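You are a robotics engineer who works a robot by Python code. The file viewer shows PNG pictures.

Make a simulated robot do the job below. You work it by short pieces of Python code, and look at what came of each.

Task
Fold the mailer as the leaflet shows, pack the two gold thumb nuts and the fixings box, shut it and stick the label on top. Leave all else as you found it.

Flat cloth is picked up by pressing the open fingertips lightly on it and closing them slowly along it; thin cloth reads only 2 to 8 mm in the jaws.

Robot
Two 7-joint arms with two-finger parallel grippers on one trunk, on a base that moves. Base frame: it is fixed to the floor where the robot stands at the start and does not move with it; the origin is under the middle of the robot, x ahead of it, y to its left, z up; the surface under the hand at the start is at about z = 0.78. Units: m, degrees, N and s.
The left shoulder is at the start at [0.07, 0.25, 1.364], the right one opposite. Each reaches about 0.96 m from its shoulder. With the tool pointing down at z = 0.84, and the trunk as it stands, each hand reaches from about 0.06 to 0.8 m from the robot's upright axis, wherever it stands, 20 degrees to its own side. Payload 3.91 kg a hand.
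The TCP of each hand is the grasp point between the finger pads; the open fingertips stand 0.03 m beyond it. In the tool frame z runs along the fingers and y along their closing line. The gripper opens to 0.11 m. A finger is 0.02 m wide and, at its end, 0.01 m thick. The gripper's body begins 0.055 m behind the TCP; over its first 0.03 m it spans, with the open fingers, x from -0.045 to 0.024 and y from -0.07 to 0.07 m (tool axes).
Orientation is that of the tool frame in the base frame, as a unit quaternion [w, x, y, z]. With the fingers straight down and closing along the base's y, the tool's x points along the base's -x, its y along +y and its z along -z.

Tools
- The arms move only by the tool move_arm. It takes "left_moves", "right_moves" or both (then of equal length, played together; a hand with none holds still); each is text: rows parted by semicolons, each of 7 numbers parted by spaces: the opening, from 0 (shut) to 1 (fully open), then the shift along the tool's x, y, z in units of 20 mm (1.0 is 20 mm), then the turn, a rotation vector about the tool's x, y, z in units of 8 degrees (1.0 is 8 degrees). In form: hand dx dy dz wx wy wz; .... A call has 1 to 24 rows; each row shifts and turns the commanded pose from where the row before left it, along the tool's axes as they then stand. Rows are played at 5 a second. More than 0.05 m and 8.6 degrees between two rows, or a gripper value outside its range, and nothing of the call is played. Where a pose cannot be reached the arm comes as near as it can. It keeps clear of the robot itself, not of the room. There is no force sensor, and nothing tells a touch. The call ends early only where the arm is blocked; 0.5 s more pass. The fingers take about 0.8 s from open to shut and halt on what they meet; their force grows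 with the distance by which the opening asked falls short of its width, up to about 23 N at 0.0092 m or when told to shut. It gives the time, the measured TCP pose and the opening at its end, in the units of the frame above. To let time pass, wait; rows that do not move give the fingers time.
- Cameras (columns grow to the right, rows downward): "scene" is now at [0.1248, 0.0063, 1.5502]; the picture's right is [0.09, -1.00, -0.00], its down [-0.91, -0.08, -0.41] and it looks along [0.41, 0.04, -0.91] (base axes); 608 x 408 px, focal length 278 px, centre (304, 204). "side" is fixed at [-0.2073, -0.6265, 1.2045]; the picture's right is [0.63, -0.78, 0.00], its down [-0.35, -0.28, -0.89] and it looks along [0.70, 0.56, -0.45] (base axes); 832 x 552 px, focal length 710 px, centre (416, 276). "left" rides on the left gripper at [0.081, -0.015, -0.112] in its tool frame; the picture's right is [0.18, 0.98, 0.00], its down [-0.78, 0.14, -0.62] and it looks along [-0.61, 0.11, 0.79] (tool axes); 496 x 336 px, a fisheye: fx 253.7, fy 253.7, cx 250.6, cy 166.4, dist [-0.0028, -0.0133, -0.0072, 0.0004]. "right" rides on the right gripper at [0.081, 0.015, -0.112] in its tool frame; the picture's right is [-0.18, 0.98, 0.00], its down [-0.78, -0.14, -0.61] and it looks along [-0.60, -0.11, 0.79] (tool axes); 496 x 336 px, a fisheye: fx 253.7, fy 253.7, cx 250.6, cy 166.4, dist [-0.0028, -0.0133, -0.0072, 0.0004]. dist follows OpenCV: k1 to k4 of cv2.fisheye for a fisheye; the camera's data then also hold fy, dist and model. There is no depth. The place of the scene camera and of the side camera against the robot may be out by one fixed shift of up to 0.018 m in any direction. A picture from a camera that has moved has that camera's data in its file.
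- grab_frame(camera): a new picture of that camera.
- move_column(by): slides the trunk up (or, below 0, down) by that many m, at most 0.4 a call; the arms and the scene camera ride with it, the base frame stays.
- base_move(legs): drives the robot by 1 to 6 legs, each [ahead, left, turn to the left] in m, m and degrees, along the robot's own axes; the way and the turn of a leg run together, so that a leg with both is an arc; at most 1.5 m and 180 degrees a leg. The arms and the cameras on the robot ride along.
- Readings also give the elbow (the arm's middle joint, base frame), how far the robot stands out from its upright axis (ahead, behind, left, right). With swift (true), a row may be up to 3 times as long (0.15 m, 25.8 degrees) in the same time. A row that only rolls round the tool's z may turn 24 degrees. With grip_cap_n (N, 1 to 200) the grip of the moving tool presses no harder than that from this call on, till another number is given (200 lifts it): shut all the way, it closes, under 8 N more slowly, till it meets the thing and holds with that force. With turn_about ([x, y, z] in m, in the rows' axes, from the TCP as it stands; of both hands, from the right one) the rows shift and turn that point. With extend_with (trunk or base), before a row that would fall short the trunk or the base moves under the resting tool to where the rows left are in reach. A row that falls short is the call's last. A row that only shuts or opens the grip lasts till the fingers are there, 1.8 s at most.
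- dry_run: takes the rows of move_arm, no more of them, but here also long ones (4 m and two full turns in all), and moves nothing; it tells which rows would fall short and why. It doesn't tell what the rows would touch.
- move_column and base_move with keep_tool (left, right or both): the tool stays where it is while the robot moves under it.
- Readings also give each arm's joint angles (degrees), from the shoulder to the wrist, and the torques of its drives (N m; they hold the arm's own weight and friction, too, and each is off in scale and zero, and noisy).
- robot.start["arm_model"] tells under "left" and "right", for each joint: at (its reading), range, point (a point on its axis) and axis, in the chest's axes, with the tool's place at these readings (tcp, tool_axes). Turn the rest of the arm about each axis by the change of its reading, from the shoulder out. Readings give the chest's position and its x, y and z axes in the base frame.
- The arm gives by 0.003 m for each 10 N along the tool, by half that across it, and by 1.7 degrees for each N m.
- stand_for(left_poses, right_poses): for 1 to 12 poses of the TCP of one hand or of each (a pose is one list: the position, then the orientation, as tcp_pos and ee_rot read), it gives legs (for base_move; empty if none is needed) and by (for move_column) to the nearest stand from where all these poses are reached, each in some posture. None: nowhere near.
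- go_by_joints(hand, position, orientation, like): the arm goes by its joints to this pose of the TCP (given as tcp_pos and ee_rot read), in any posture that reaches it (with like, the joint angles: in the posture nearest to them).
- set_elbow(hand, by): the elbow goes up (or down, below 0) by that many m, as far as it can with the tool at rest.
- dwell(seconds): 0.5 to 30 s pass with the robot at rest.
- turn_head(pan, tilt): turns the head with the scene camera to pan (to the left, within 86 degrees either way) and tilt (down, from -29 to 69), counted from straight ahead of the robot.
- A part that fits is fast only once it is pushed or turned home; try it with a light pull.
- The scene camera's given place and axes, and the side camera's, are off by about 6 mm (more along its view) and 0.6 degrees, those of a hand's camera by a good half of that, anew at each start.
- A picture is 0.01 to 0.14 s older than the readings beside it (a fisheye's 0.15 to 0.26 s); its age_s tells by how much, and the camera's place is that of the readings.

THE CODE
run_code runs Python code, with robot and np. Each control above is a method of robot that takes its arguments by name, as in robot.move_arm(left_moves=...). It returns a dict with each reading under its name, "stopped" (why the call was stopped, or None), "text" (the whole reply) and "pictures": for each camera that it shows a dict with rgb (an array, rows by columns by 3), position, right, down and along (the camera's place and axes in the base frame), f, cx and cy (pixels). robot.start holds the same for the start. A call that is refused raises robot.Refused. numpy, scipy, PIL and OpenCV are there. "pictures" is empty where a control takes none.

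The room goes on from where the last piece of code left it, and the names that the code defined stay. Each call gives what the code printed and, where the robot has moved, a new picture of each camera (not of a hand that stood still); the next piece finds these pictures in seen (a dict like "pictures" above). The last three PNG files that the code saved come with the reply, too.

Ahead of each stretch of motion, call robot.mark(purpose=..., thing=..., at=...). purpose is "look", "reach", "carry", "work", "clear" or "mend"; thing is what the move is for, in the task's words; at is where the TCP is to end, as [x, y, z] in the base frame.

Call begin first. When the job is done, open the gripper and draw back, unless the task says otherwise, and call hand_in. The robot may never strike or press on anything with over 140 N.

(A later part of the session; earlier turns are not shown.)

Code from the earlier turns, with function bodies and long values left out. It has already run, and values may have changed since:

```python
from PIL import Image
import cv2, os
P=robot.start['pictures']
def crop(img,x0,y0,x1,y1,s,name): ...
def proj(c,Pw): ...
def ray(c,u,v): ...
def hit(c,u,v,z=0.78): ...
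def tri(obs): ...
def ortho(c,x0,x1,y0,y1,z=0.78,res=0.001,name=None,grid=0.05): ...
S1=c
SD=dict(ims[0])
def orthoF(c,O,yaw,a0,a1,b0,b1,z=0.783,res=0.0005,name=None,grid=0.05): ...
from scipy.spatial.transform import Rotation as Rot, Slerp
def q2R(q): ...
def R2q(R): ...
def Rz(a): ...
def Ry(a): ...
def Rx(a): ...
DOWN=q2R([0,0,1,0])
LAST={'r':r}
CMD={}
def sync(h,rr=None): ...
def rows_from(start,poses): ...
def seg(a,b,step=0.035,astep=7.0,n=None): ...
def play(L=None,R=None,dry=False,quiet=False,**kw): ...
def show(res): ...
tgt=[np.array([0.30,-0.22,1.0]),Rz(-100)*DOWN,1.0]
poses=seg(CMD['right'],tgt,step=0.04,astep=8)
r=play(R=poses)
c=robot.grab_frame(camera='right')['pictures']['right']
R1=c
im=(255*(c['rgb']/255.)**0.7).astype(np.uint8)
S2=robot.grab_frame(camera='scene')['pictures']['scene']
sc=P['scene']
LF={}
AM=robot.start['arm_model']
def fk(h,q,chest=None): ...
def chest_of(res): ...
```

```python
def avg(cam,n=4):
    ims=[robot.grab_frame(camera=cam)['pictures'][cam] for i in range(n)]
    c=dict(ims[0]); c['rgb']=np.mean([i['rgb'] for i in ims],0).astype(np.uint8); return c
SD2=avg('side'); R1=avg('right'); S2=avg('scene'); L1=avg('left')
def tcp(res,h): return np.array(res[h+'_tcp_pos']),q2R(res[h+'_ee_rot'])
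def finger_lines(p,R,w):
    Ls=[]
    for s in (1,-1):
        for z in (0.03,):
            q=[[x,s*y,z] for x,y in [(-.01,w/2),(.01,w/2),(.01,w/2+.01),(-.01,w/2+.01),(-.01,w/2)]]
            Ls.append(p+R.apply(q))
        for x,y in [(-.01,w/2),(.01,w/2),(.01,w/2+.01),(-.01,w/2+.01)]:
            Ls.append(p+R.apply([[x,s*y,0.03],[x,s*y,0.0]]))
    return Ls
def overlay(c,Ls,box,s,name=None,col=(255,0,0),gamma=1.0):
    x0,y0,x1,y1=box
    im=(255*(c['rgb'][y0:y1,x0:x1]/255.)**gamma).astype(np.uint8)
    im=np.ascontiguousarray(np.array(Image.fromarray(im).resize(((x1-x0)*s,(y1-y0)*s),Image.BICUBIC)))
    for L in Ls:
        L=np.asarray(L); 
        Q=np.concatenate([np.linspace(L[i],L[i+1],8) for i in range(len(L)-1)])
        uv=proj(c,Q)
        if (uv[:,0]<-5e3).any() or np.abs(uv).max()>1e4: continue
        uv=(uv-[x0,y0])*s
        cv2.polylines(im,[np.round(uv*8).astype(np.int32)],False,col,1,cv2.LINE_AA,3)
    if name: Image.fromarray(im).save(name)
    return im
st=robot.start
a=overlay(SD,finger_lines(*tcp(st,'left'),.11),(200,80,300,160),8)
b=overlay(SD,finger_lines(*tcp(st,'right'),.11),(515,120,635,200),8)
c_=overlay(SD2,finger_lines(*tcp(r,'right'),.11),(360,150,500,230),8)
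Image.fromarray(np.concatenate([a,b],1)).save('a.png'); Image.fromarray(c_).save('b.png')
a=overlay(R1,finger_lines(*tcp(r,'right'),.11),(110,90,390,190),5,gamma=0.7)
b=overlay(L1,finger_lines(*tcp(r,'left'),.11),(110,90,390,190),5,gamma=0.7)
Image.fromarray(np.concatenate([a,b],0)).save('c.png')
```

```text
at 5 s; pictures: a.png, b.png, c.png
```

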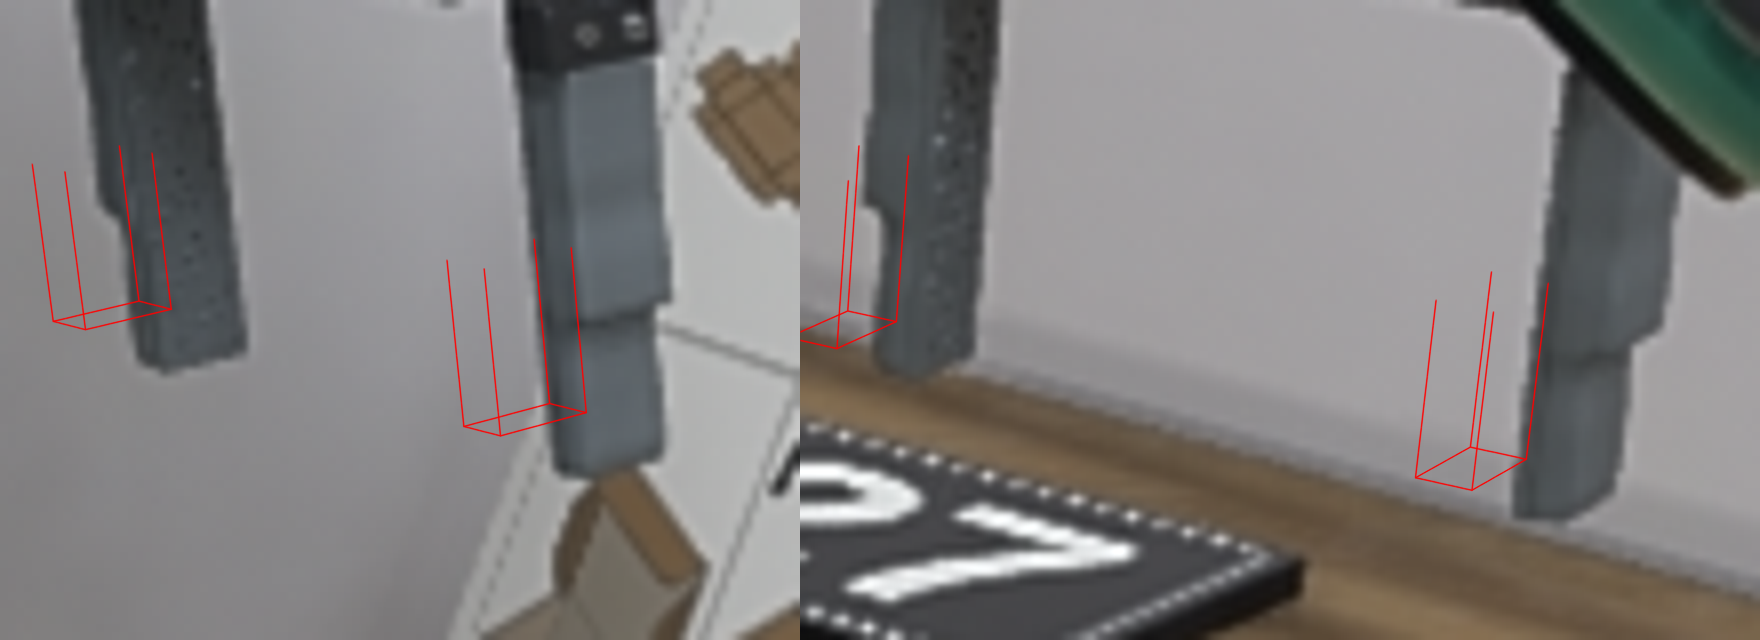

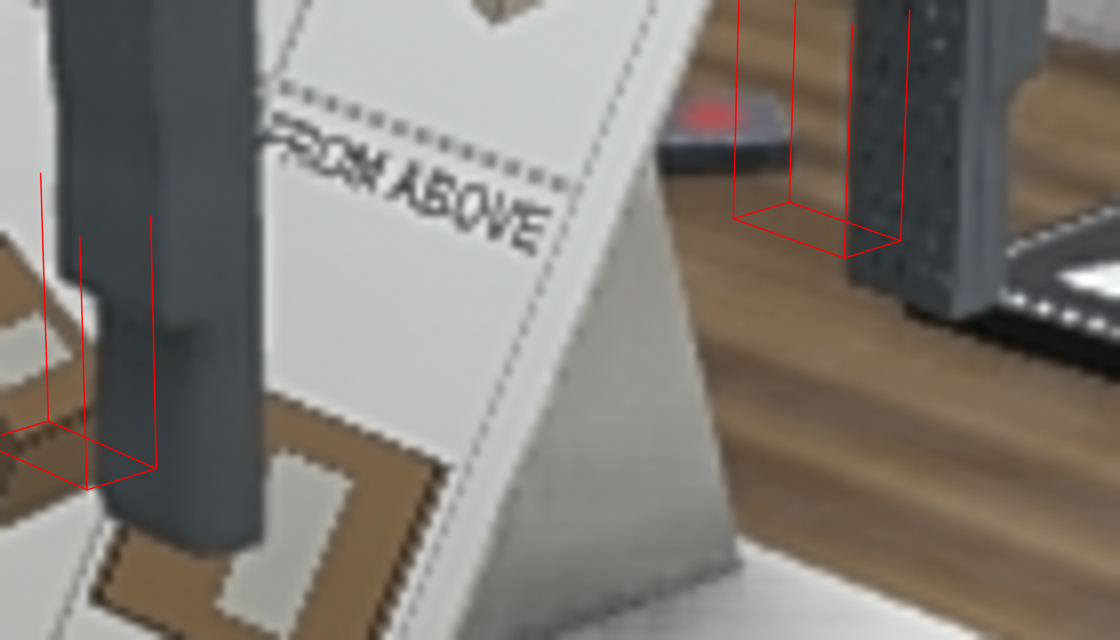

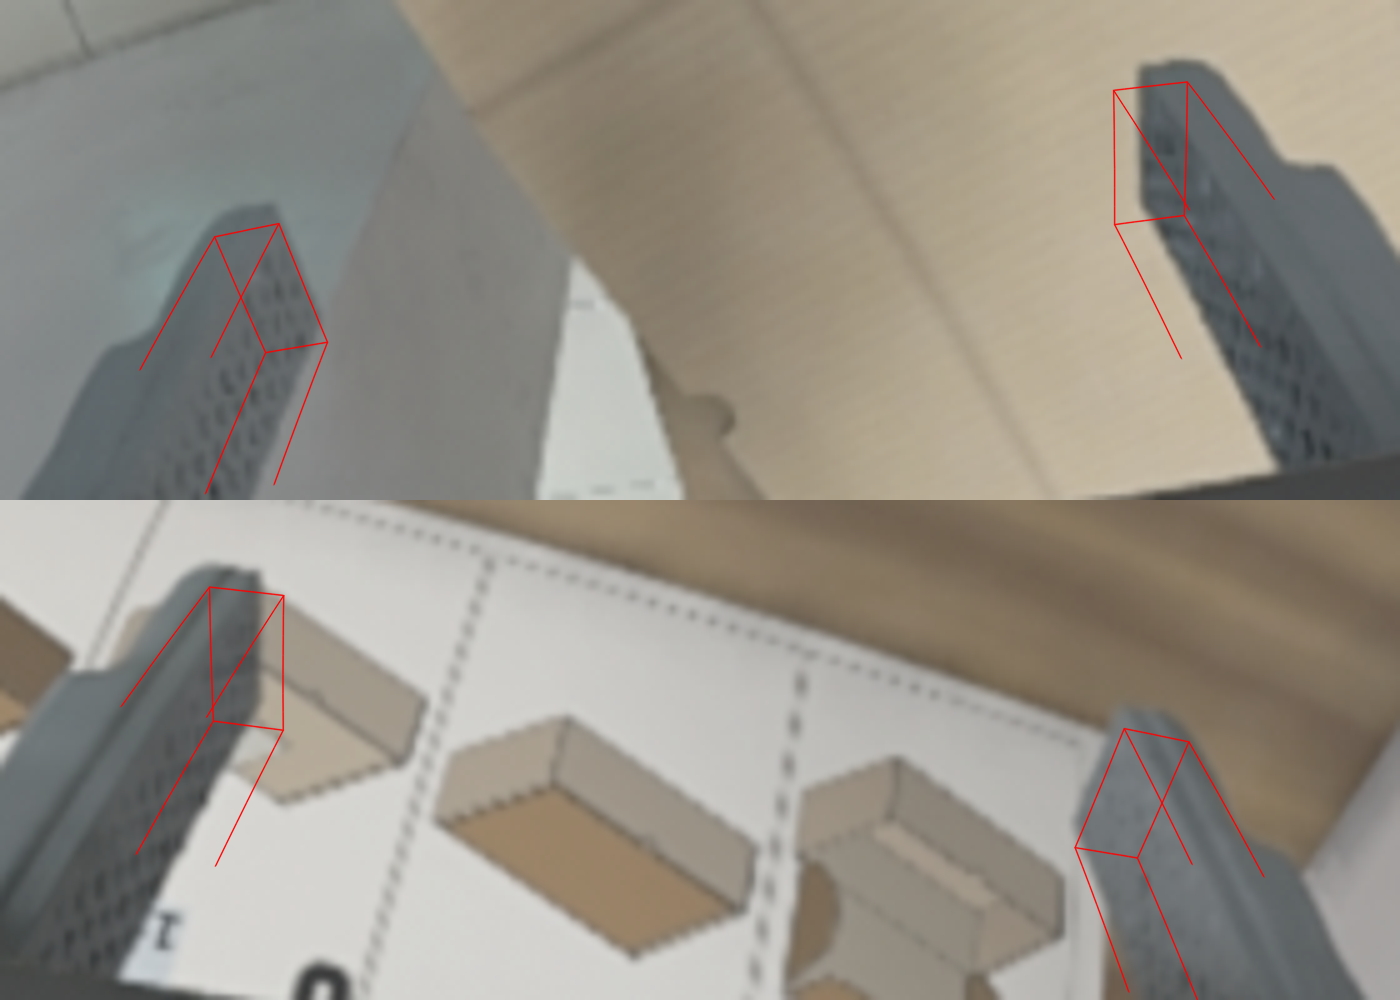

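```python
from scipy.optimize import least_squares
O0=(0.401,-0.378); Y0=11.5
def ab2w(a,b,z,O=O0,yaw=Y0):
    ca,sa=np.cos(np.radians(yaw)),np.sin(np.radians(yaw))
    return np.array([O[0]+ca*a-sa*b,O[1]+sa*a+ca*b,z])
def og(c):
    im=orthoF(c,O0,Y0,-0.25,0.5,-0.35,0.35,grid=0).astype(np.float32).mean(2)
    valid=cv2.erode((im>3).astype(np.uint8),np.ones((9,9)))
    im=np.log(im+5); return cv2.GaussianBlur(im,(0,0),2.5)-cv2.GaussianBlur(im,(0,0),12),valid
T,_=og(SD)
feat={'sBL':(0.0445,0.1225),'sFL':(-0.046,0.1228),'sBR':(0.044,-0.127),'sFR':(-0.0465,-0.1268),
      'lidL':(0.1735,0.1175),'lidR':(0.172,-0.123),'tkL':(0.3395,0.1175),'tkR':(0.339,-0.123),'notch':(-0.17,-0.002),
      'bFL':(-0.0885,0.126),'bBL':(0.087,0.1265),'bBR':(0.0865,-0.132),'bFR':(-0.089,-0.131),'dL':(0.305,0.195),'dR':(0.305,-0.2),'eBL':(0.156,0.206),'eBR':(0.153,-0.211),'wBL':(0.08,0.306)}
views={'sc0':P['scene'],'S1':S1,'S2':S2,'R0':P['right'],'R1':R1}
obs=[]
for vn,c in views.items():
    I,val=og(c); out=[]
    for fn,(a,b) in feat.items():
        r0=int(round((0.5-a)/0.0005)); q0=int(round((0.35-b)/0.0005)); h=44 if fn[0]=='s' else 30; w=50
        if q0-h-w<0: continue
        t=T[r0-h:r0+h+1,q0-h:q0+h+1]; s=I[r0-h-w:r0+h+w+1,q0-h-w:q0+h+w+1]
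        m=cv2.matchTemplate(s,t,cv2.TM_CCOEFF_NORMED); _,mx,_,loc=cv2.minMaxLoc(m)
        da=-(loc[1]-w)*0.0005; db=-(loc[0]-w)*0.0005
        if mx>0.68 and val[r0+loc[1]-w,q0+loc[0]-w]:
            obs.append((vn,fn,proj(c,ab2w(a+da,b+db,0.783)))); out.append('%s %.2f (%.1f,%.1f)'%(fn,mx,da*1e3,db*1e3))
    print(vn,'; '.join(out))
```

```text
sc0 sBL 0.94 (4.0,9.0); sBR 0.92 (3.0,7.5); sFR 0.92 (2.5,7.5); lidL 0.84 (3.5,8.0); lidR 0.93 (2.5,7.5); tkL 0.90 (2.5,7.0); tkR 0.90 (2.5,6.0); bBL 0.86 (4.0,9.0); bBR 0.87 (3.0,7.0); bFR 0.71 (2.5,-25.0); eBL 0.95 (3.5,8.5); wBL 0.89 (5.5,9.0)
S1 sBL 0.95 (5.0,8.5); sFL 0.91 (6.0,9.5); sBR 0.91 (2.5,7.5); sFR 0.89 (3.0,8.0); lidL 0.92 (5.0,8.0); lidR 0.86 (2.5,7.5); tkL 0.93 (3.0,6.0); bBL 0.95 (5.5,8.5); bBR 0.87 (3.5,8.0); bFR 0.83 (3.5,10.0); dL 0.95 (4.5,6.0); eBL 0.95 (5.0,7.5); wBL 0.90 (7.0,8.5)
S2 sBL 0.91 (4.5,8.5); lidL 0.92 (5.0,8.0); lidR 0.91 (3.0,7.0); tkL 0.90 (3.0,5.5); tkR 0.92 (2.0,5.5); bBR 0.70 (4.0,-25.0); dL 0.95 (4.5,6.0); dR 0.77 (1.0,6.0); eBL 0.96 (5.0,7.5); eBR 0.90 (-17.0,20.0); wBL 0.90 (6.5,8.0)
R0 lidR 0.93 (6.0,15.0); tkL 0.94 (7.0,18.5); bBR 0.94 (5.5,13.5); dL 0.93 (7.0,20.5); dR 0.77 (6.0,12.5); eBR 0.90 (-12.0,25.0)
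R1 sBL 0.96 (11.5,18.5); sFL 0.94 (9.5,18.5); lidL 0.76 (15.0,12.0); lidR 0.92 (16.5,12.5); bFL 0.94 (9.0,19.5); bBL 0.93 (13.0,19.5); dR 0.74 (20.5,7.5); eBR 0.83 (3.5,21.5)
at 5 s; pictures: none, as the robot has not moved
```

```python
bad={('sc0','bFR'),('S2','bBR'),('S2','eBR'),('R0','eBR'),('R1','eBR')}
obs=[o for o in obs if (o[0],o[1]) not in bad]
views['SD']=SD
for fn,(a,b) in feat.items(): obs.append(('SD',fn,proj(SD,ab2w(a,b,0.783))))
camof={'sc0':'scene','S1':'scene','S2':'scene','R0':'right','R1':'right','SD':'side'}
def adj(c,x):
    M=np.array([c['right'],c['down'],c['along']]).T
    U,_,Vt=np.linalg.svd(M); M=U@Vt
    o=dict(c); o['position']=c['position']+M@x[:3]; M2=M@Rot.from_rotvec(x[3:6]).as_matrix()
    o['right'],o['down'],o['along']=M2.T; return o
fobs=[]
for (res,h,s,d) in [(st,'left',1,(81,45)),(st,'left',-1,(84,45)),(st,'right',1,(77,36)),(st,'right',-1,(92,35)),(r,'right',-1,(116,70)),(r,'right',1,(109,63))]:
    p,R=tcp(res,h); X=p+R.apply([0,s*0.06,0.03]); fobs.append(('side',SD,X,proj(SD,X)+np.array(d)/8,0.7))
def handobs(cam,c,res,pix):
    p,R=tcp(res,cam)
    Xs=[p+R.apply([x,y,0.03]) for y in (-.055,.055) for x in (.01,-.01)]
    for X,u in zip(Xs,pix): fobs.append((cam,c,X,np.array(u)/5+[110,90],1.0))
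handobs('right',R1,r,[(275,204),(323,321),(1140,66),(1142,203)])
handobs('left',L1,r,[(259,72),(260,205),(1120,206),(1074,322)])
fn_=list(feat); cams=['side','scene','right','left']
def unpack(x): return {k:x[6*i:6*i+6] for i,k in enumerate(cams)},x[24],x[25:].reshape(-1,2)
def resid(x):
    C,z,F=unpack(x); out=[]
    for vn,fn,uv in obs:
        i=fn_.index(fn); out+=list((proj(adj(views[vn],C[camof[vn]]),[F[i,0],F[i,1],z])-uv)/0.4)
    for cam,c,X,uv,s in fobs: out+=list((proj(adj(c,C[cam]),X)-uv)/s)
    for k,sp,sr in [('side',.011,.6),('scene',.011,.6),('right',.0035,.35),('left',.0035,.35)]:
        out+=list(C[k][:3]/sp)+list(C[k][3:]/np.radians(sr))
    out.append((z-0.783)/0.005)
    return np.array(out)
x0=np.concatenate([np.zeros(24),[0.783],np.array([ab2w(*feat[f],0)[:2] for f in fn_]).ravel()])
so=least_squares(resid,x0,loss='soft_l1',x_scale=0.003)
CAL,zt,F=unpack(so.x); cov=np.linalg.inv(so.jac.T@so.jac)
for k in cams: print(k,(CAL[k][:3]*1e3).round(1),np.degrees(CAL[k][3:]).round(2))
print('z',zt,np.sqrt(cov[24,24]),'rms',np.sqrt(np.mean(so.fun**2)))
for f,p in zip(fn_,F): print(f,p.round(4))
print(np.sqrt(np.diag(cov))[25:29])
print(so.fun[2*len(obs):2*len(obs)+2*len(fobs)].round(1))
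```

```text
side [-10.9 -11.2  -0.1] [-0.26 -0.14 -0.15]
scene [-1.   4.7 -9.3] [ 0.34 -0.61 -0.64]
right [-0.7  1.8  4.8] [-0.1   0.   -0.28]
left [1.7 2.3 4.1] [-0.1   0.02  0.1 ]
z 0.7835915588332686 0.0007468996172473634 rms 0.9539628543109707
sBL [ 0.424  -0.2316]
sFL [ 0.3344 -0.2496]
sBR [ 0.4763 -0.4792]
sFR [ 0.3866 -0.4976]
lidL [ 0.553  -0.2105]
lidR [ 0.6021 -0.4486]
tkL [ 0.7159 -0.177 ]
tkR [ 0.7669 -0.4148]
notch [ 0.2377 -0.3986]
bFL [ 0.2917 -0.2547]
bBL [ 0.4654 -0.2184]
bBR [ 0.5201 -0.4754]
bFR [ 0.3454 -0.5104]
dL [ 0.6662 -0.1073]
dR [ 0.7482 -0.4985]
eBL [ 0.5163 -0.1266]
eBR [ 0.6019 -0.5404]
wBL [ 0.4211 -0.0434]
[0.00058281 0.00051805 0.00058996 0.00060021]
[-1.3 -3.  -1.2 -2.1  0.4  0.7 -1.4  2.  -0.9  0.3 -1.2  0.1 -0.5 -0.6
 -0.2  0.6 -1.7  0.3 -2.2  0.7  0.3 -0.6  0.2  0.5  0.1 -0.5 -0.6  0.9]
at 5 s; pictures: none, as the robot has not moved
```

```python
def cal(c,name): return adj(c,CAL[name])
def pic(name,n=3): return cal(avg(name,n),name)
BOX={'O':np.array([0.4053,-0.3645]),'yaw':11.75}
ZB=0.7836
def W(a,b,h): return ab2w(a,b,ZB+h,BOX['O'],BOX['yaw'])
def toB(p):
    d=Rz(-BOX['yaw']).apply(np.array(p)-[*BOX['O'],ZB]); return d
orthoF(cal(SD,'side'),BOX['O'],BOX['yaw'],-0.2,0.45,-0.35,0.35,z=ZB,name='a.png');
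robot.mark(purpose="reach",thing="mailer",at=[0.23,-0.35,1.0])
r=robot.base_move(legs=[[0.008,-0.06,-15]]); LAST['r']=r
print(r['stopped'],r['robot x, y, heading'])
r=robot.turn_head(pan=-22,tilt=50); LAST['r']=r
sync('left');sync('right'); show(r)
```

```text
None [0.0003, -0.0623, -14.8]
t 8.3 chest z 1.3641
left [0.4868 0.0539 0.9595] err mm [0. 0. 0.] deg [0. 0. 0.] w 0.1101 q [10.3, 27.1, -23.1, 118.8, 32.0, -114.3, 35.2] elb [0.2553, 0.3135, 1.0114] tq [11.31, 6.16, 4.36, 6.49, 0.04, -0.11, 0.0]
right [ 0.2319 -0.3496  0.9988] err mm [0. 0. 0.] deg [0. 0. 0.] w 0.1101 q [8.4, 46.8, -40.6, 142.5, 42.5, -108.6, 163.8] elb [-0.0131, -0.6074, 1.0828] tq [8.37, 9.49, 8.49, 6.1, 0.4, -0.09, -0.16]
at 8 s; pictures: scene, right, left, side, a.png
```

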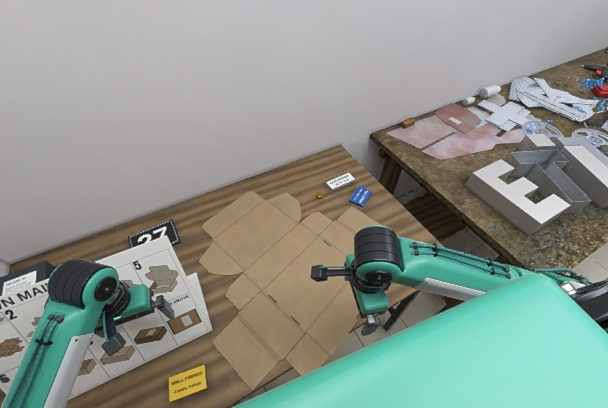

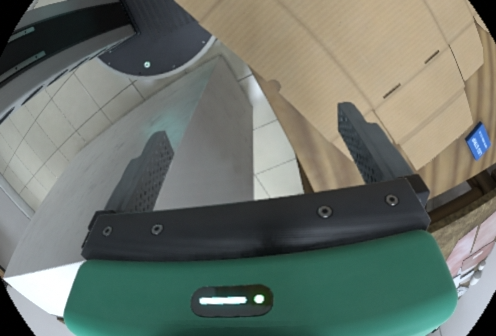

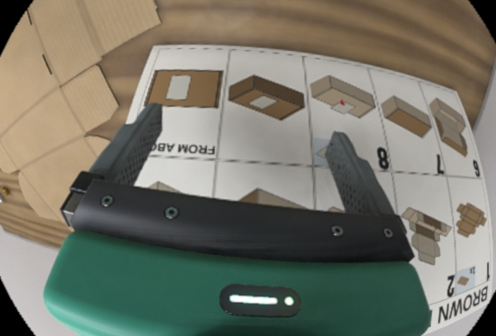

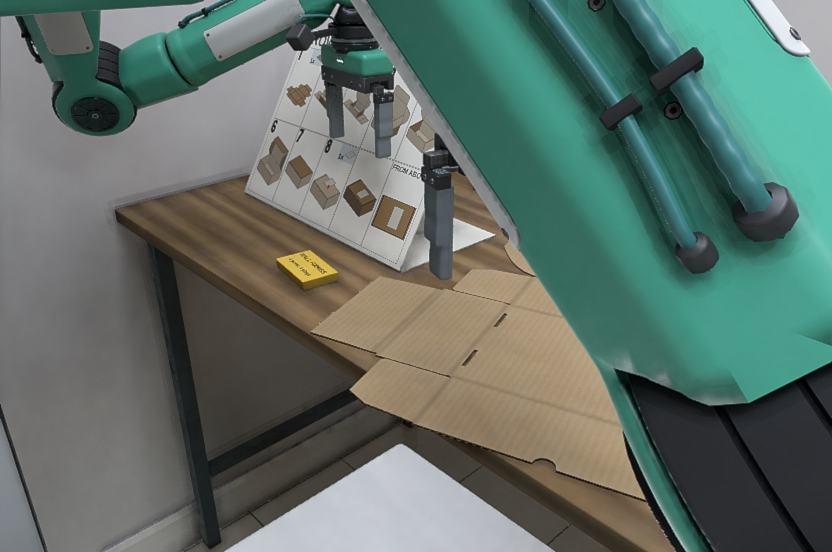

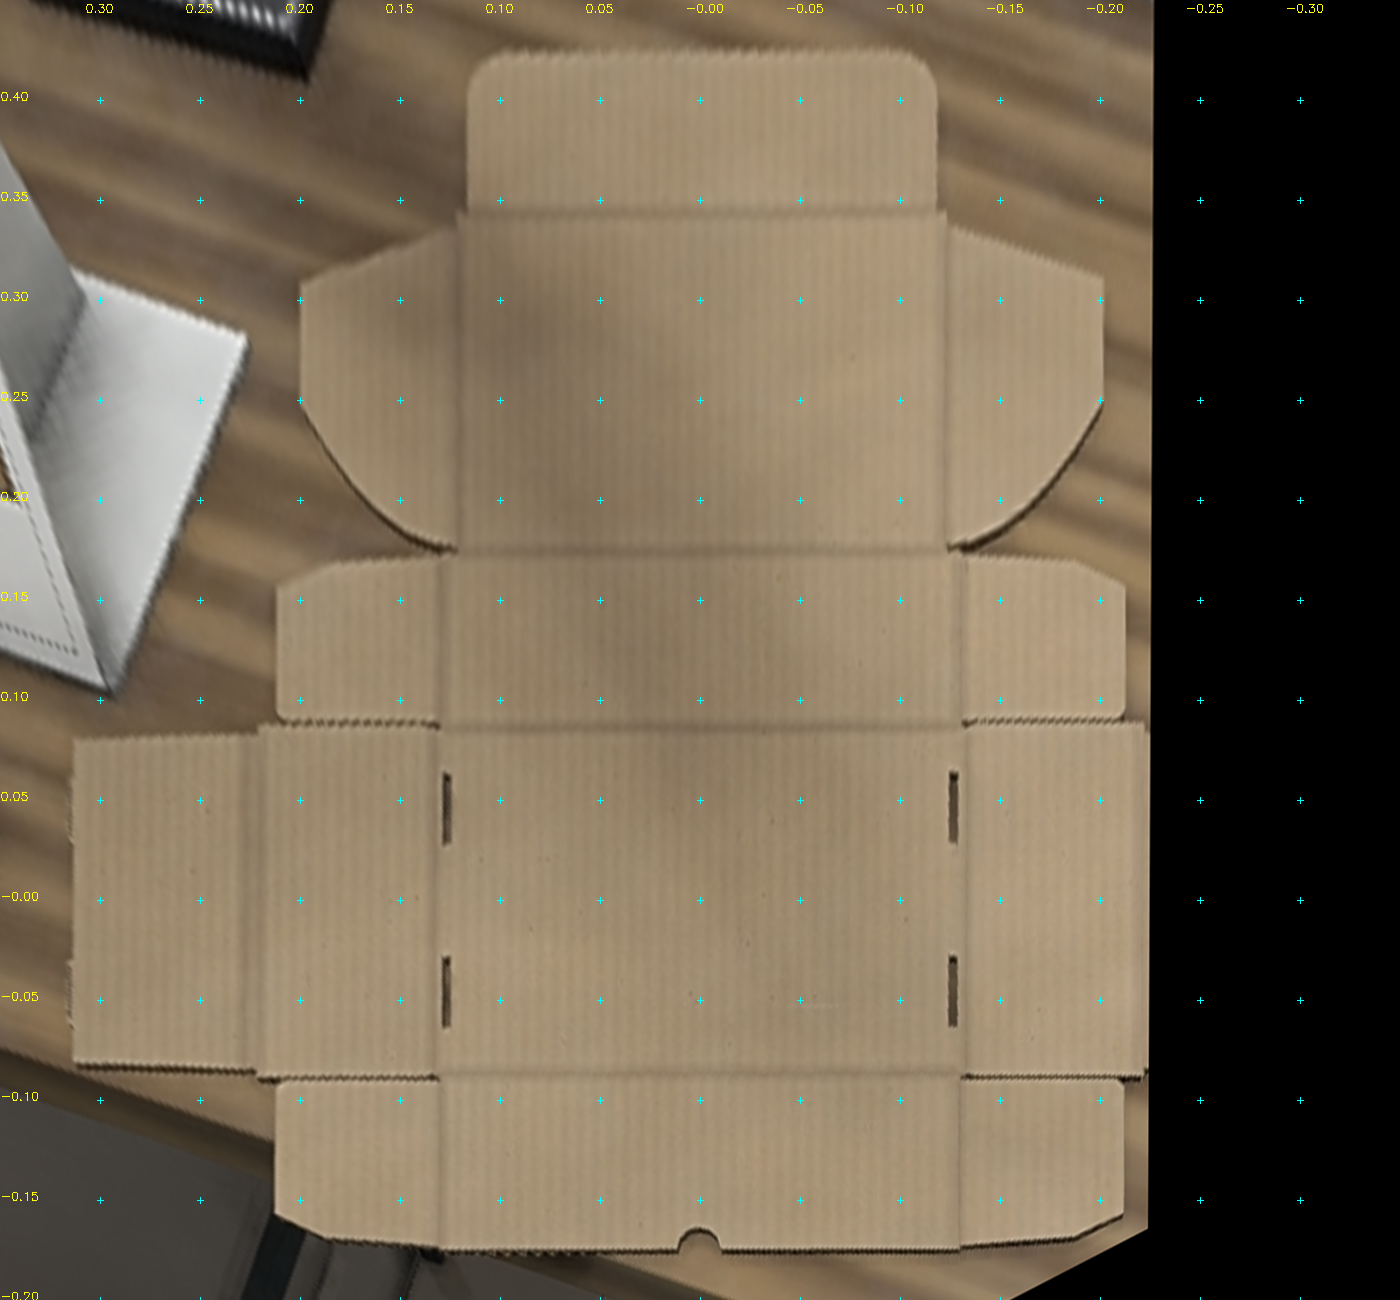

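```python
def T4(R=None,t=(0,0,0)):
    M=np.eye(4); M[:3,3]=t
    if R is not None: M[:3,:3]=R.as_matrix()
    return M
ANG={k:0.0 for k in ['F','B','lid','tuck','dL','dR','eFL','eFR','eBL','eBR','sL','sR','tL','tR','iL','iR']}
def panels(A=None,box=None):
    A={**ANG,**(A or {})}; box=box or BOX
    B=T4(Rz(box['yaw']),[*box['O'],ZB]); out={}
    def add(n,M,pts): out[n]=(M@np.array([[x,y,0,1] for x,y in pts+[pts[0]]]).T).T[:,:3]; out['M'+n]=M
    def child(M,t,dirdeg,ang): return M@T4(Rz(dirdeg),[*t,0])@T4(Ry(-ang))
    add('base',B,[(-.0865,-.1325),(.0865,-.1325),(.0865,.1325),(-.0865,.1325)])
    for i,(a,b) in enumerate([(1,1),(1,-1),(-1,1),(-1,-1)]): add('slot%d'%i,B,[(a*.028,b*.1245),(a*.0635,b*.1245),(a*.0635,b*.1285),(a*.028,b*.1285)])
    MF=child(B,(-.0865,0),180,A['F']); add('F',MF,[(0,-.13),(.0875,-.13),(.0875,-.011),(.078,0),(.0875,.011),(.0875,.13),(0,.13)])
    MB=child(B,(.0865,0),0,A['B']); add('B',MB,[(0,-.13),(.089,-.13),(.089,.13),(0,.13)])
    ear=[(0,.003),(.082,.003),(.082,.07),(.057,.082),(0,.086)]
    for n,M,s in [('eFL',MF,-1),('eFR',MF,1),('eBL',MB,1),('eBR',MB,-1)]:
        add(n,child(M,(0,s*.13),90*s,A[n]),[(x,-s*y) for x,y in ear])
    ML=child(MB,(.089,0),0,A['lid']); add('lid',ML,[(0,-.122),(.169,-.122),(.169,.122),(0,.122)])
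    add('tuck',child(ML,(.169,0),0,A['tuck']),[(0,-.1175),(.065,-.1175),(.076,-.112),(.081,-.101),(.081,.101),(.076,.112),(.065,.1175),(0,.1175)])
    df=[(0,.001),(.012,.002),(.028,.01),(.045,.025),(.063,.048),(.079,.074),(.079,.134),(0,.162)]
    for n,s in [('dL',1),('dR',-1)]: add(n,child(ML,(0,s*.122),90*s,A[n]),[(x,-s*y) for x,y in df])
    for n,s in [('L',1),('R',-1)]:
        M1=child(B,(0,s*.1325),90*s,A['s'+n]); add('s'+n,M1,[(0,-.0875),(.0885,-.0875),(.0885,.0875),(0,.0875)])
        M2=child(M1,(.0885,0),0,A['t'+n]); add('t'+n,M2,[(0,-.083),(.007,-.083),(.007,.083),(0,.083)])
        M3=child(M2,(.007,0),0,A['i'+n]); add('i'+n,M3,[(0,-.083),(.085,-.0805),(.085,.0805),(0,.083)])
    return out
def wires(A=None,box=None): return [v for k,v in panels(A,box).items() if k[0]!='M']
def view(c,name,A=None,s=None,pad=15,gamma=0.85,model=True,box=None,extra=[]):
    Ls=wires(A)
    H,Wd=c['rgb'].shape[:2]
    if box is None:
        uv=proj(c,np.concatenate(Ls)); uv=uv[np.abs(uv[:,0])<5e3]
        box=(int(max(0,uv[:,0].min()-pad)),int(max(0,uv[:,1].min()-pad)),int(min(Wd,uv[:,0].max()+pad)),int(min(H,uv[:,1].max()+pad)))
    s=s or max(1,int(min(1400/(box[2]-box[0]),1100/(box[3]-box[1]))))
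    print(name,'box',box,'scale',s)
    return overlay(c,(Ls if model else [])+extra,box,s,name,gamma=gamma)
S3=pic('scene'); L2=pic('left'); R2=pic('right')
view(S3,'a.png'); view(L2,'b.png'); view(R2,'c.png');
```

```text
a.png box (183, 175, 409, 406) scale 4
b.png box (0, 0, 174, 259) scale 4
c.png box (130, 0, 496, 184) scale 3
at 8 s; pictures: a.png, b.png, c.png
```

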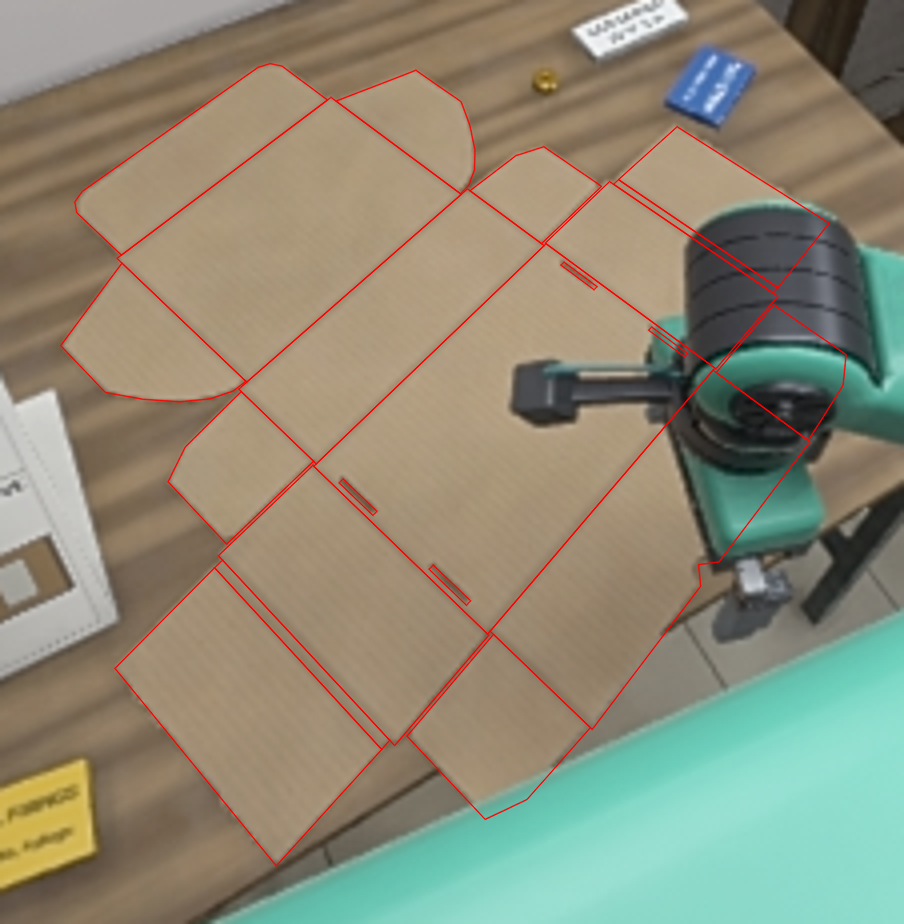

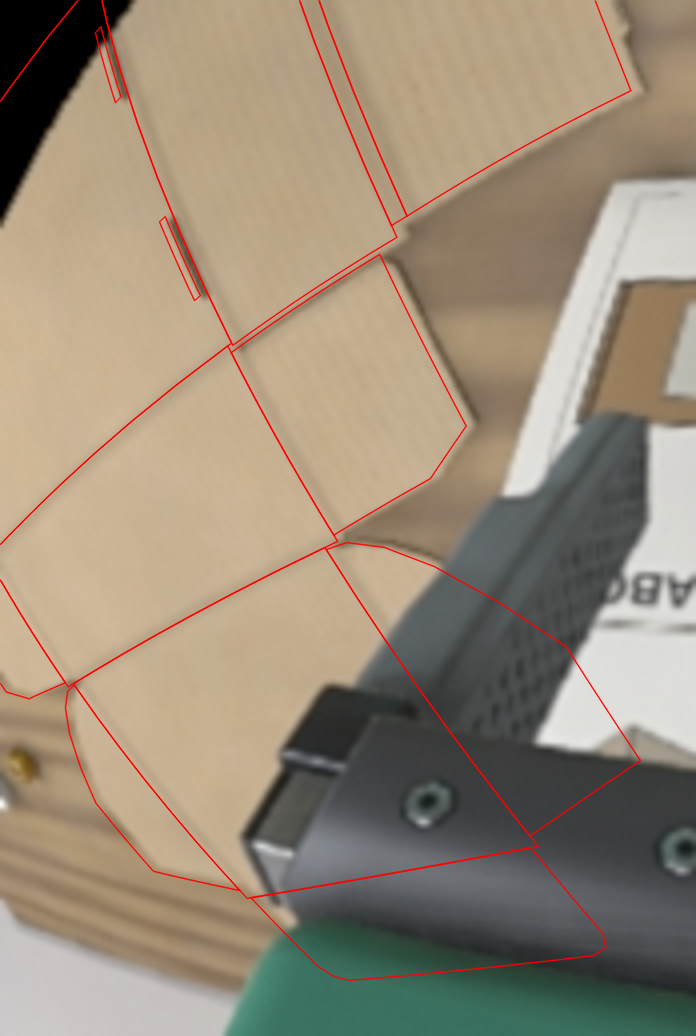

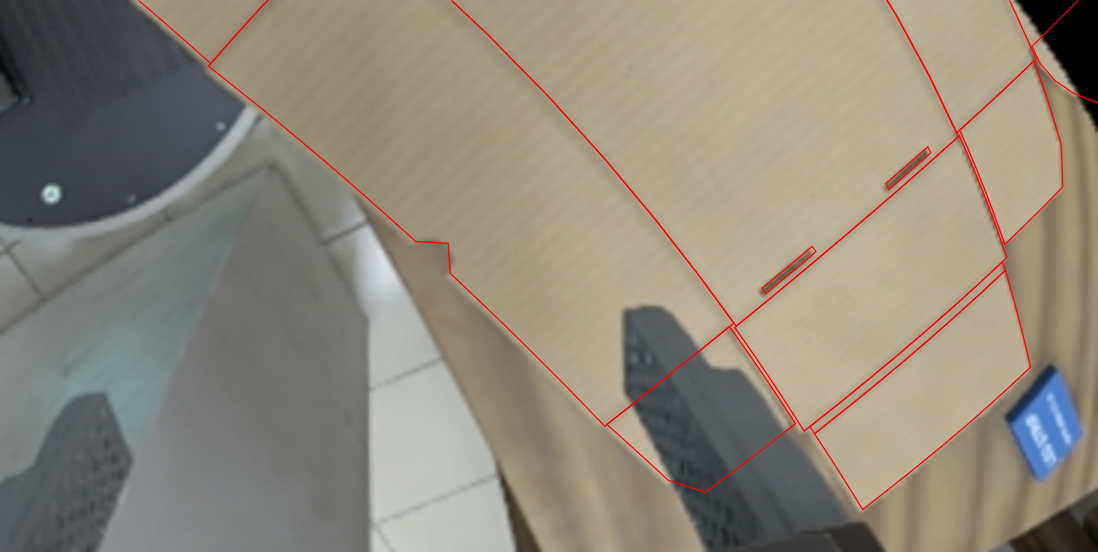

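```python
from scipy.spatial import cKDTree
def boxpts(x0,x1,y0,y1,z0,z1,d=0.005):
    g=[np.linspace(a,b,max(2,int(np.ceil(abs(b-a)/d))+1)) for a,b in ((x0,x1),(y0,y1),(z0,z1))]
    X=np.stack(np.meshgrid(*g,indexing='ij'),-1); m=np.zeros(X.shape[:3],bool)
    m[0]=m[-1]=m[:,0]=m[:,-1]=m[:,:,0]=m[:,:,-1]=True; return X[m]
def cyl(p,q,rad,d=0.012):
    p,q=np.array(p,float),np.array(q,float); u=(q-p)/np.linalg.norm(q-p); e=np.cross(u,[0.3,0.5,0.81]); e/=np.linalg.norm(e); f=np.cross(u,e)
    th=np.linspace(0,2*np.pi,int(2*np.pi*rad/d),endpoint=False); ring=np.outer(np.cos(th),e)+np.outer(np.sin(th),f)
    return np.concatenate([c+rad*ring for c in np.linspace(p,q,int(np.linalg.norm(q-p)/d)+2)]+[c+k*rad*ring for c in (p,q) for k in (0.3,0.65)])
_body={h:np.concatenate([boxpts(-.045,.024,-.07,.07,-.085,-.055),boxpts(-.045,.03,-.067,.067,-.115,-.085,.007),cyl((0,0,-.115),(0,0,-.15),.043)]) for h in ('left','right')}
_cam={h:np.concatenate([boxpts(.07,.112,s*.015-.02,s*.015+.02,-.145,-.103,.007),cyl((.08,s*.015,-.14),(.035,0,-.15),.012)]) for h,s in (('left',-1),('right',1))}
def handcloud(h,p,R,g,pts=None,axs=None):
    w=g*0.11/2
    f=np.concatenate([boxpts(-.01,.01,s*w,s*(w+.01),.006,.03,.003) for s in (1,-1)]+[boxpts(-.011,.011,s*w,s*(w+.016),-.055,.006,.004) for s in (1,-1)])
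    o={'fing':p+R.apply(f),'body':p+R.apply(_body[h]),'cam':p+R.apply(_cam[h])}
    if pts is not None:
        wc=p+R.apply([0,0,-0.19])
        o['arm']=np.concatenate([cyl(wc-.055*axs[5],wc+.055*axs[5],.052),cyl(wc,pts[3],.052),cyl(pts[3]-.06*axs[3],pts[3]+.06*axs[3],.07),cyl(pts[3],pts[1],.065,.02)])
    return o
def ik(h,q,p,R,chest,it=30):
    q=np.array(q,float); rg=np.array(AM[h]['range'])
    for k in range(it):
        t,ax,pts,axs=fk(h,q,chest)
        e=np.concatenate([p-t,0.3*(R*Rot.from_matrix(ax).inv()).as_rotvec()])
        if np.linalg.norm(e)<2e-4: break
        J=np.concatenate([np.cross(axs,t-pts).T,0.3*axs.T]); Wt=np.ones(7)
        for _ in range(3):
            Jw=J*Wt; dq=np.degrees(Wt*(Jw.T@np.linalg.solve(Jw@Jw.T+1e-4*np.eye(6),e)))
            b=((q+dq<rg[:,0])|(q+dq>rg[:,1]))&(Wt>0.5)
            if not b.any(): break
            Wt[b]=0.01
        q=np.clip(q+dq,rg[:,0],rg[:,1])
    return q,np.linalg.norm(e),pts,axs
def quad(a,b,c,d,res=0.005):
    a,b,c,d=map(np.array,(a,b,c,d)); n=int(np.linalg.norm(b-a)/res)+2; m=int(np.linalg.norm(d-a)/res)+2
    u,v=np.meshgrid(np.linspace(0,1,n),np.linspace(0,1,m)); u=u.reshape(-1,1); v=v.reshape(-1,1)
    return (1-v)*((1-u)*a+u*b)+v*((1-u)*d+u*c)
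ZT=0.781
sdc=cal(SD,'side'); scc=cal(P['scene'],'scene')
for n,a,b in [('TL',(305,28),(199,83)),('TR',(483,60),(362,115)),('BR',(401,271),(337.5,213))]:
    LF[n]=tri([(sdc,*a),(scc,*b)])[0]
LF['BL']=LF['BR']+LF['TL']-LF['TR']; print({k:v.round(3) for k,v in LF.items()},{k:toB(v).round(3) for k,v in LF.items()})
pl=hit(sdc,495,235,ZT); print('plate corner',pl,toB(pl))
c0=np.array([0.075,-0.385,0.9]); ea=np.array([-.991,.13,0]); eb=np.array([-.13,-.991,0]); dz=np.array([0,0,-.3])
OBS={'leaflet':np.concatenate([quad(LF['BL'],LF['BR'],LF['TR'],LF['TL']),quad(LF['BR'],pl,pl+LF['BL']-LF['BR'],LF['BL'])]),
     'cabinet':np.concatenate([quad(c0,c0+.6*ea,c0+.6*ea+.5*eb,c0+.5*eb,.01),quad(c0,c0+.6*ea,c0+.6*ea+dz,c0+dz,.01),quad(c0,c0+.5*eb,c0+.5*eb+dz,c0+dz,.01)])}
TREES={k:cKDTree(v) for k,v in OBS.items()}
def panelcloud(A,names=None,box=None):
    pn=panels(A,box); out={}
    for k,v in pn.items():
        if k[0]=='M' or k.startswith('slot') or (names and k not in names): continue
        M=pn['M'+k]; loc=(np.linalg.inv(M)@np.c_[v,np.ones(len(v))].T).T[:,:2]
        g=np.stack(np.meshgrid(np.arange(loc[:,0].min(),loc[:,0].max()+1e-4,.004),np.arange(loc[:,1].min(),loc[:,1].max()+1e-4,.004)),-1).reshape(-1,2)
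        m=np.zeros((800,800),np.uint8); cv2.fillPoly(m,[np.round(loc*1000+400).astype(np.int32)],1)
        gi=np.round(g*1000+400).astype(int); g=g[m[gi[:,1],gi[:,0]]>0]
        e=np.concatenate([np.linspace(v[i],v[i+1],int(np.linalg.norm(v[i+1]-v[i])/.003)+2) for i in range(len(v)-1)])
        out[k]=np.concatenate([(M@np.c_[g,np.zeros(len(g)),np.ones(len(g))].T).T[:,:3],e])
    return out
def check(L=None,R=None,As=None,lim=0.02,every=1,chest=None,skip=('base',),q0=None):
    res=LAST['r']; ch=chest or chest_of(res); n=max(len(L or []),len(R or []))
    q=q0 or {h:res[h+'_joint angles'] for h in CMD}; q=dict(q); worst={}; qs={h:[] for h in CMD}
    def rec(k,d,i):
        if d<lim and d<worst.get(k,(9,))[0]: worst[k]=(d,i)
    for i in range(n):
        cl={}
        for h,PP in (('left',L),('right',R)):
            p,Rr,g=(PP[min(i,len(PP)-1)] if PP else CMD[h])
            q[h],e,pts,axs=ik(h,q[h],p,Rr,ch); qs[h].append(q[h])
            if e>0.002: rec(h+' IKFAIL',-e,i)
            cl[h]=handcloud(h,p,Rr,g,pts,axs)
            if i==n-1: print(h,'q',q[h].round(0),'elbow',pts[3].round(3))
        if i%every and i<n-1: continue
        A=(As[min(i,len(As)-1)] if isinstance(As,list) else As) or {}
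        pc={k:cKDTree(v) for k,v in panelcloud(A).items() if k not in skip}
        for h in cl:
            for part,X in cl[h].items():
                for k,t in {**TREES,**pc}.items(): rec(h+' '+part+' - '+k,t.query(X,distance_upper_bound=lim*1.1)[0].min(),i)
                if part!='fing':
                    on=(X[:,0]-0.19)*0.991-(X[:,1]+0.5)*0.132>0
                    if on.any(): rec(h+' '+part+' - table',X[on,2].min()-ZT,i)
        for pa,X in cl['left'].items():
            t=cKDTree(X)
            for pb,Y in cl['right'].items(): rec('HANDS L'+pa+' R'+pb,t.query(Y,distance_upper_bound=lim*1.1)[0].min(),i)
    print('; '.join('%s %.0fmm@%d'%(k,v[0]*1e3,v[1]) for k,v in worst.items()) or 'clear')
    return q
def ori(yaw=0,ta=0,tb=0):
    # yaw: in box frame; ta>0: fingers point to +a; tb>0: fingers point to +b
    return Rz(BOX['yaw'])*Ry(-ta)*Rx(tb)*Rz(yaw)*DOWN
def tip(a,b,h,R,g=0.0,off=(0,0,0.03)): return [W(a,b,h)-R.apply(off),R,g]
def chain(h,way,step=0.035,astep=7.0):
    out=[]; a=CMD[h] if isinstance(h,str) else h
    for b in way: out+=seg(a,b,step,astep); a=b
    return out
# front wall
RF=ori(-90,ta=40); print(RF.apply([0,0,1]),RF.apply([0,1,0]))
def frontC(th):
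    t=np.radians(th); cr=np.array([-0.0865,-0.0015]); e=np.array([-np.cos(t),np.sin(t)]); nrm=np.array([-np.sin(t),-np.cos(t)])
    u=np.array([np.sin(np.radians(40)),-np.cos(np.radians(40))])
    if th<50: return cr+0.0875*e+0.0015*nrm+(0.017-0.005*th/50)*u
    return cr+0.0755*e+0.0015*nrm
offC=(0,0.01,0.03)
RH=ori(-55)
Lp=chain('left',[tip(0.02,0.20,0.13,ori(-45),0.4),tip(0.03,0.10,0.06,RH),tip(0.03,0.10,0.006,RH)])
Rp=chain('right',[tip(-0.195,0.125,0.06,RF,0,offC),tip(-0.192,0.125,-0.005,RF,0,offC)])
print(len(Lp),len(Rp))
ths=list(range(0,111,10))
Ra=[tip(frontC(t)[0],0.125-0.025*min(1,max(0,t-20)/50),frontC(t)[1],RF,0,offC) for t in ths]
check(Lp,Rp+Ra,As=[{}]*len(Rp)+[{'F':t} for t in ths],lim=0.03)
play(Lp,Rp,dry=True)
```

```text
{'TL': array([0.658, 0.333, 1.045]), 'TR': array([ 0.591, -0.079,  1.047]), 'BR': array([ 0.448, -0.056,  0.785]), 'BL': array([0.514, 0.355, 0.783])} {'TL': array([0.389, 0.631, 0.261]), 'TR': array([0.24 , 0.242, 0.263]), 'BR': array([0.104, 0.293, 0.002]), 'BL': array([ 0.253,  0.683, -0.   ])}
plate corner [ 0.63886114 -0.08171823  0.781     ] [ 0.28625316  0.22929341 -0.0026    ]
[ 0.6293183   0.13089839 -0.76604444] [0.74999234 0.15599863 0.64278761]
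13 10
left q [ 26.  -1. -60.  79.  22. -93.  30.] elbow [0.301 0.092 1.009]
right q [  3.  47. -63. 125.  -9. -55. 143.] elbow [-0.049 -0.596  1.078]
right body - cabinet 25mm@7; right fing - F 2mm@11; right fing - eFL 3mm@13; right arm - cabinet 11mm@10; left fing - sL 20mm@12; left body - F 18mm@21
right hand would fall short: row 2 (row 2: joint 4 at its end (1 is at the shoulder); short by 0.01 m and 3.0 degrees; another posture of the arm reaches the last pose; with extend_with the robot looks for a place from which the rows are in reach)
at 8 s; pictures: scene, side
```

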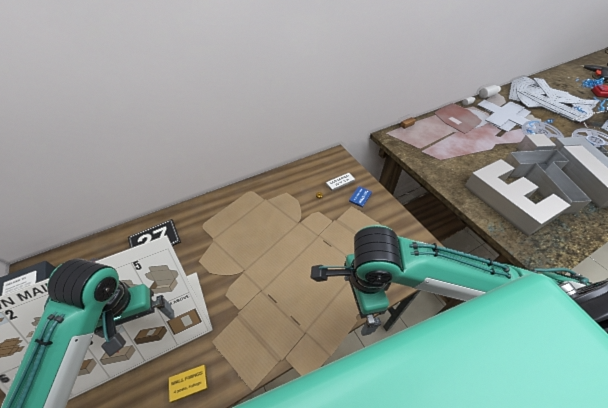

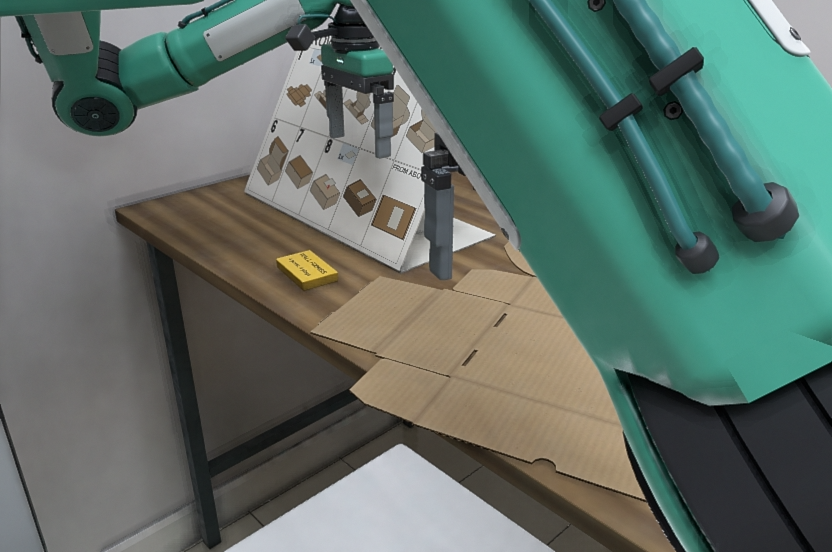

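```python
TA=35
RF=ori(-90,ta=TA,tb=-15)
def frontC(th):
    t=np.radians(th); cr=np.array([-0.0865,-0.0015]); e=np.array([-np.cos(t),np.sin(t)]); nrm=np.array([-np.sin(t),-np.cos(t)])
    u=np.array([np.sin(np.radians(TA)),-np.cos(np.radians(TA))])
    if th<90-TA: return cr+0.0875*e+0.0015*nrm+(0.018-0.005*th/(90-TA))*u
    return cr+0.0745*e+0.0015*nrm
RH=ori(-55,ta=-8)
Lp=chain('left',[tip(0.02,0.22,0.13,ori(-45),0.4),tip(0.03,0.10,0.05,RH),tip(0.03,0.10,0.006,RH)])
Rp=chain('right',[tip(-0.15,0.07,0.10,ori(-110,ta=8,tb=-8),0.5,offC),tip(-0.185,0.125,0.03,RF,0,offC),tip(-0.188,0.125,-0.008,RF,0,offC)])
print(len(Lp),len(Rp))
Ra=[tip(frontC(t)[0],0.125-0.025*min(1,max(0,t-20)/50),frontC(t)[1],RF,0,offC) for t in ths]
check(Lp,Rp+Ra,As=[{}]*len(Rp)+[{'F':t} for t in ths],lim=0.045)
play(Lp,Rp+Ra[:10],dry=True)
```

```text
14 10
left q [ 26.  -2. -55.  76.  28. -94.  26.] elbow [0.302 0.088 1.011]
right q [  7.  39. -70. 124. -17. -78. 145.] elbow [-0.015 -0.561  1.045]
left fing - leaflet 44mm@0; right fing - F 1mm@20; right fing - eFL 2mm@10; right arm - cabinet 27mm@10; left fing - sL 19mm@13; left fing - B 43mm@13; left body - F 33mm@21; HANDS Lcam Rbody 28mm@21
every row is in reach
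at 8 s; pictures: scene, side
```

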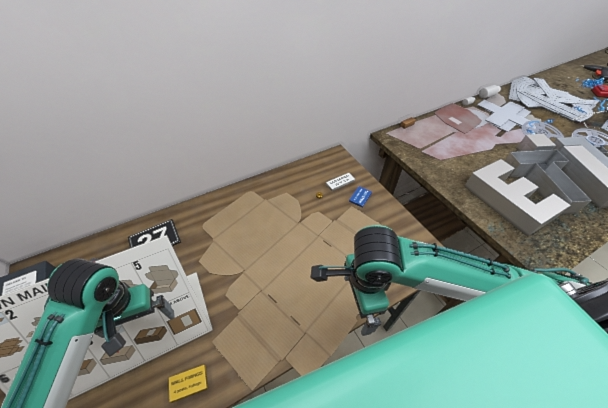

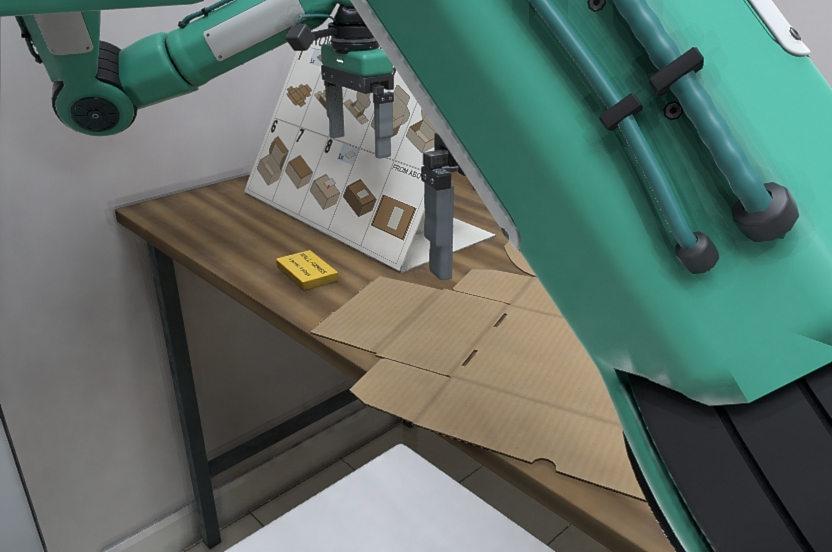

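```python
robot.mark(purpose="reach",thing="mailer front wall",at=list(Rp[-1][0]))
r=play(Lp,Rp)
print('L tip',toB(tcp(r,'left')[0]+tcp(r,'left')[1].apply([0,0,.03])))
view(pic('right'),'a.png',box=(0,0,496,250),s=3); view(pic('left'),'b.png',box=(0,0,496,250),s=3);
```

```text
t 12.1 chest z 1.3637
left [ 0.4201 -0.2591  0.821 ] err mm [1.7 0.5 1.7] deg [ 0.  -0.  -0.1] w 0.0 q [36.3, 3.6, -71.4, 76.5, 43.1, -86.8, 36.1] elb [0.3697, 0.1068, 1.0448] tq [16.83, -5.83, 5.53, 6.82, 0.11, -0.14, 0.06]
right [ 0.1702 -0.2781  0.7928] err mm [ 0.3 -0.2 -0.8] deg [ 0.2  0.3 -0. ] w 0.0 q [-7.8, 43.9, -75.3, 118.6, -36.7, -69.8, 159.5] elb [-0.0989, -0.5644, 1.0657] tq [2.11, 8.29, 4.6, 7.29, 0.01, -0.22, -0.16]
L tip [0.03180245 0.10018984 0.00768861]
a.png box (0, 0, 496, 250) scale 3
b.png box (0, 0, 496, 250) scale 3
at 12 s; pictures: scene, right, left, side, a.png, b.png
```

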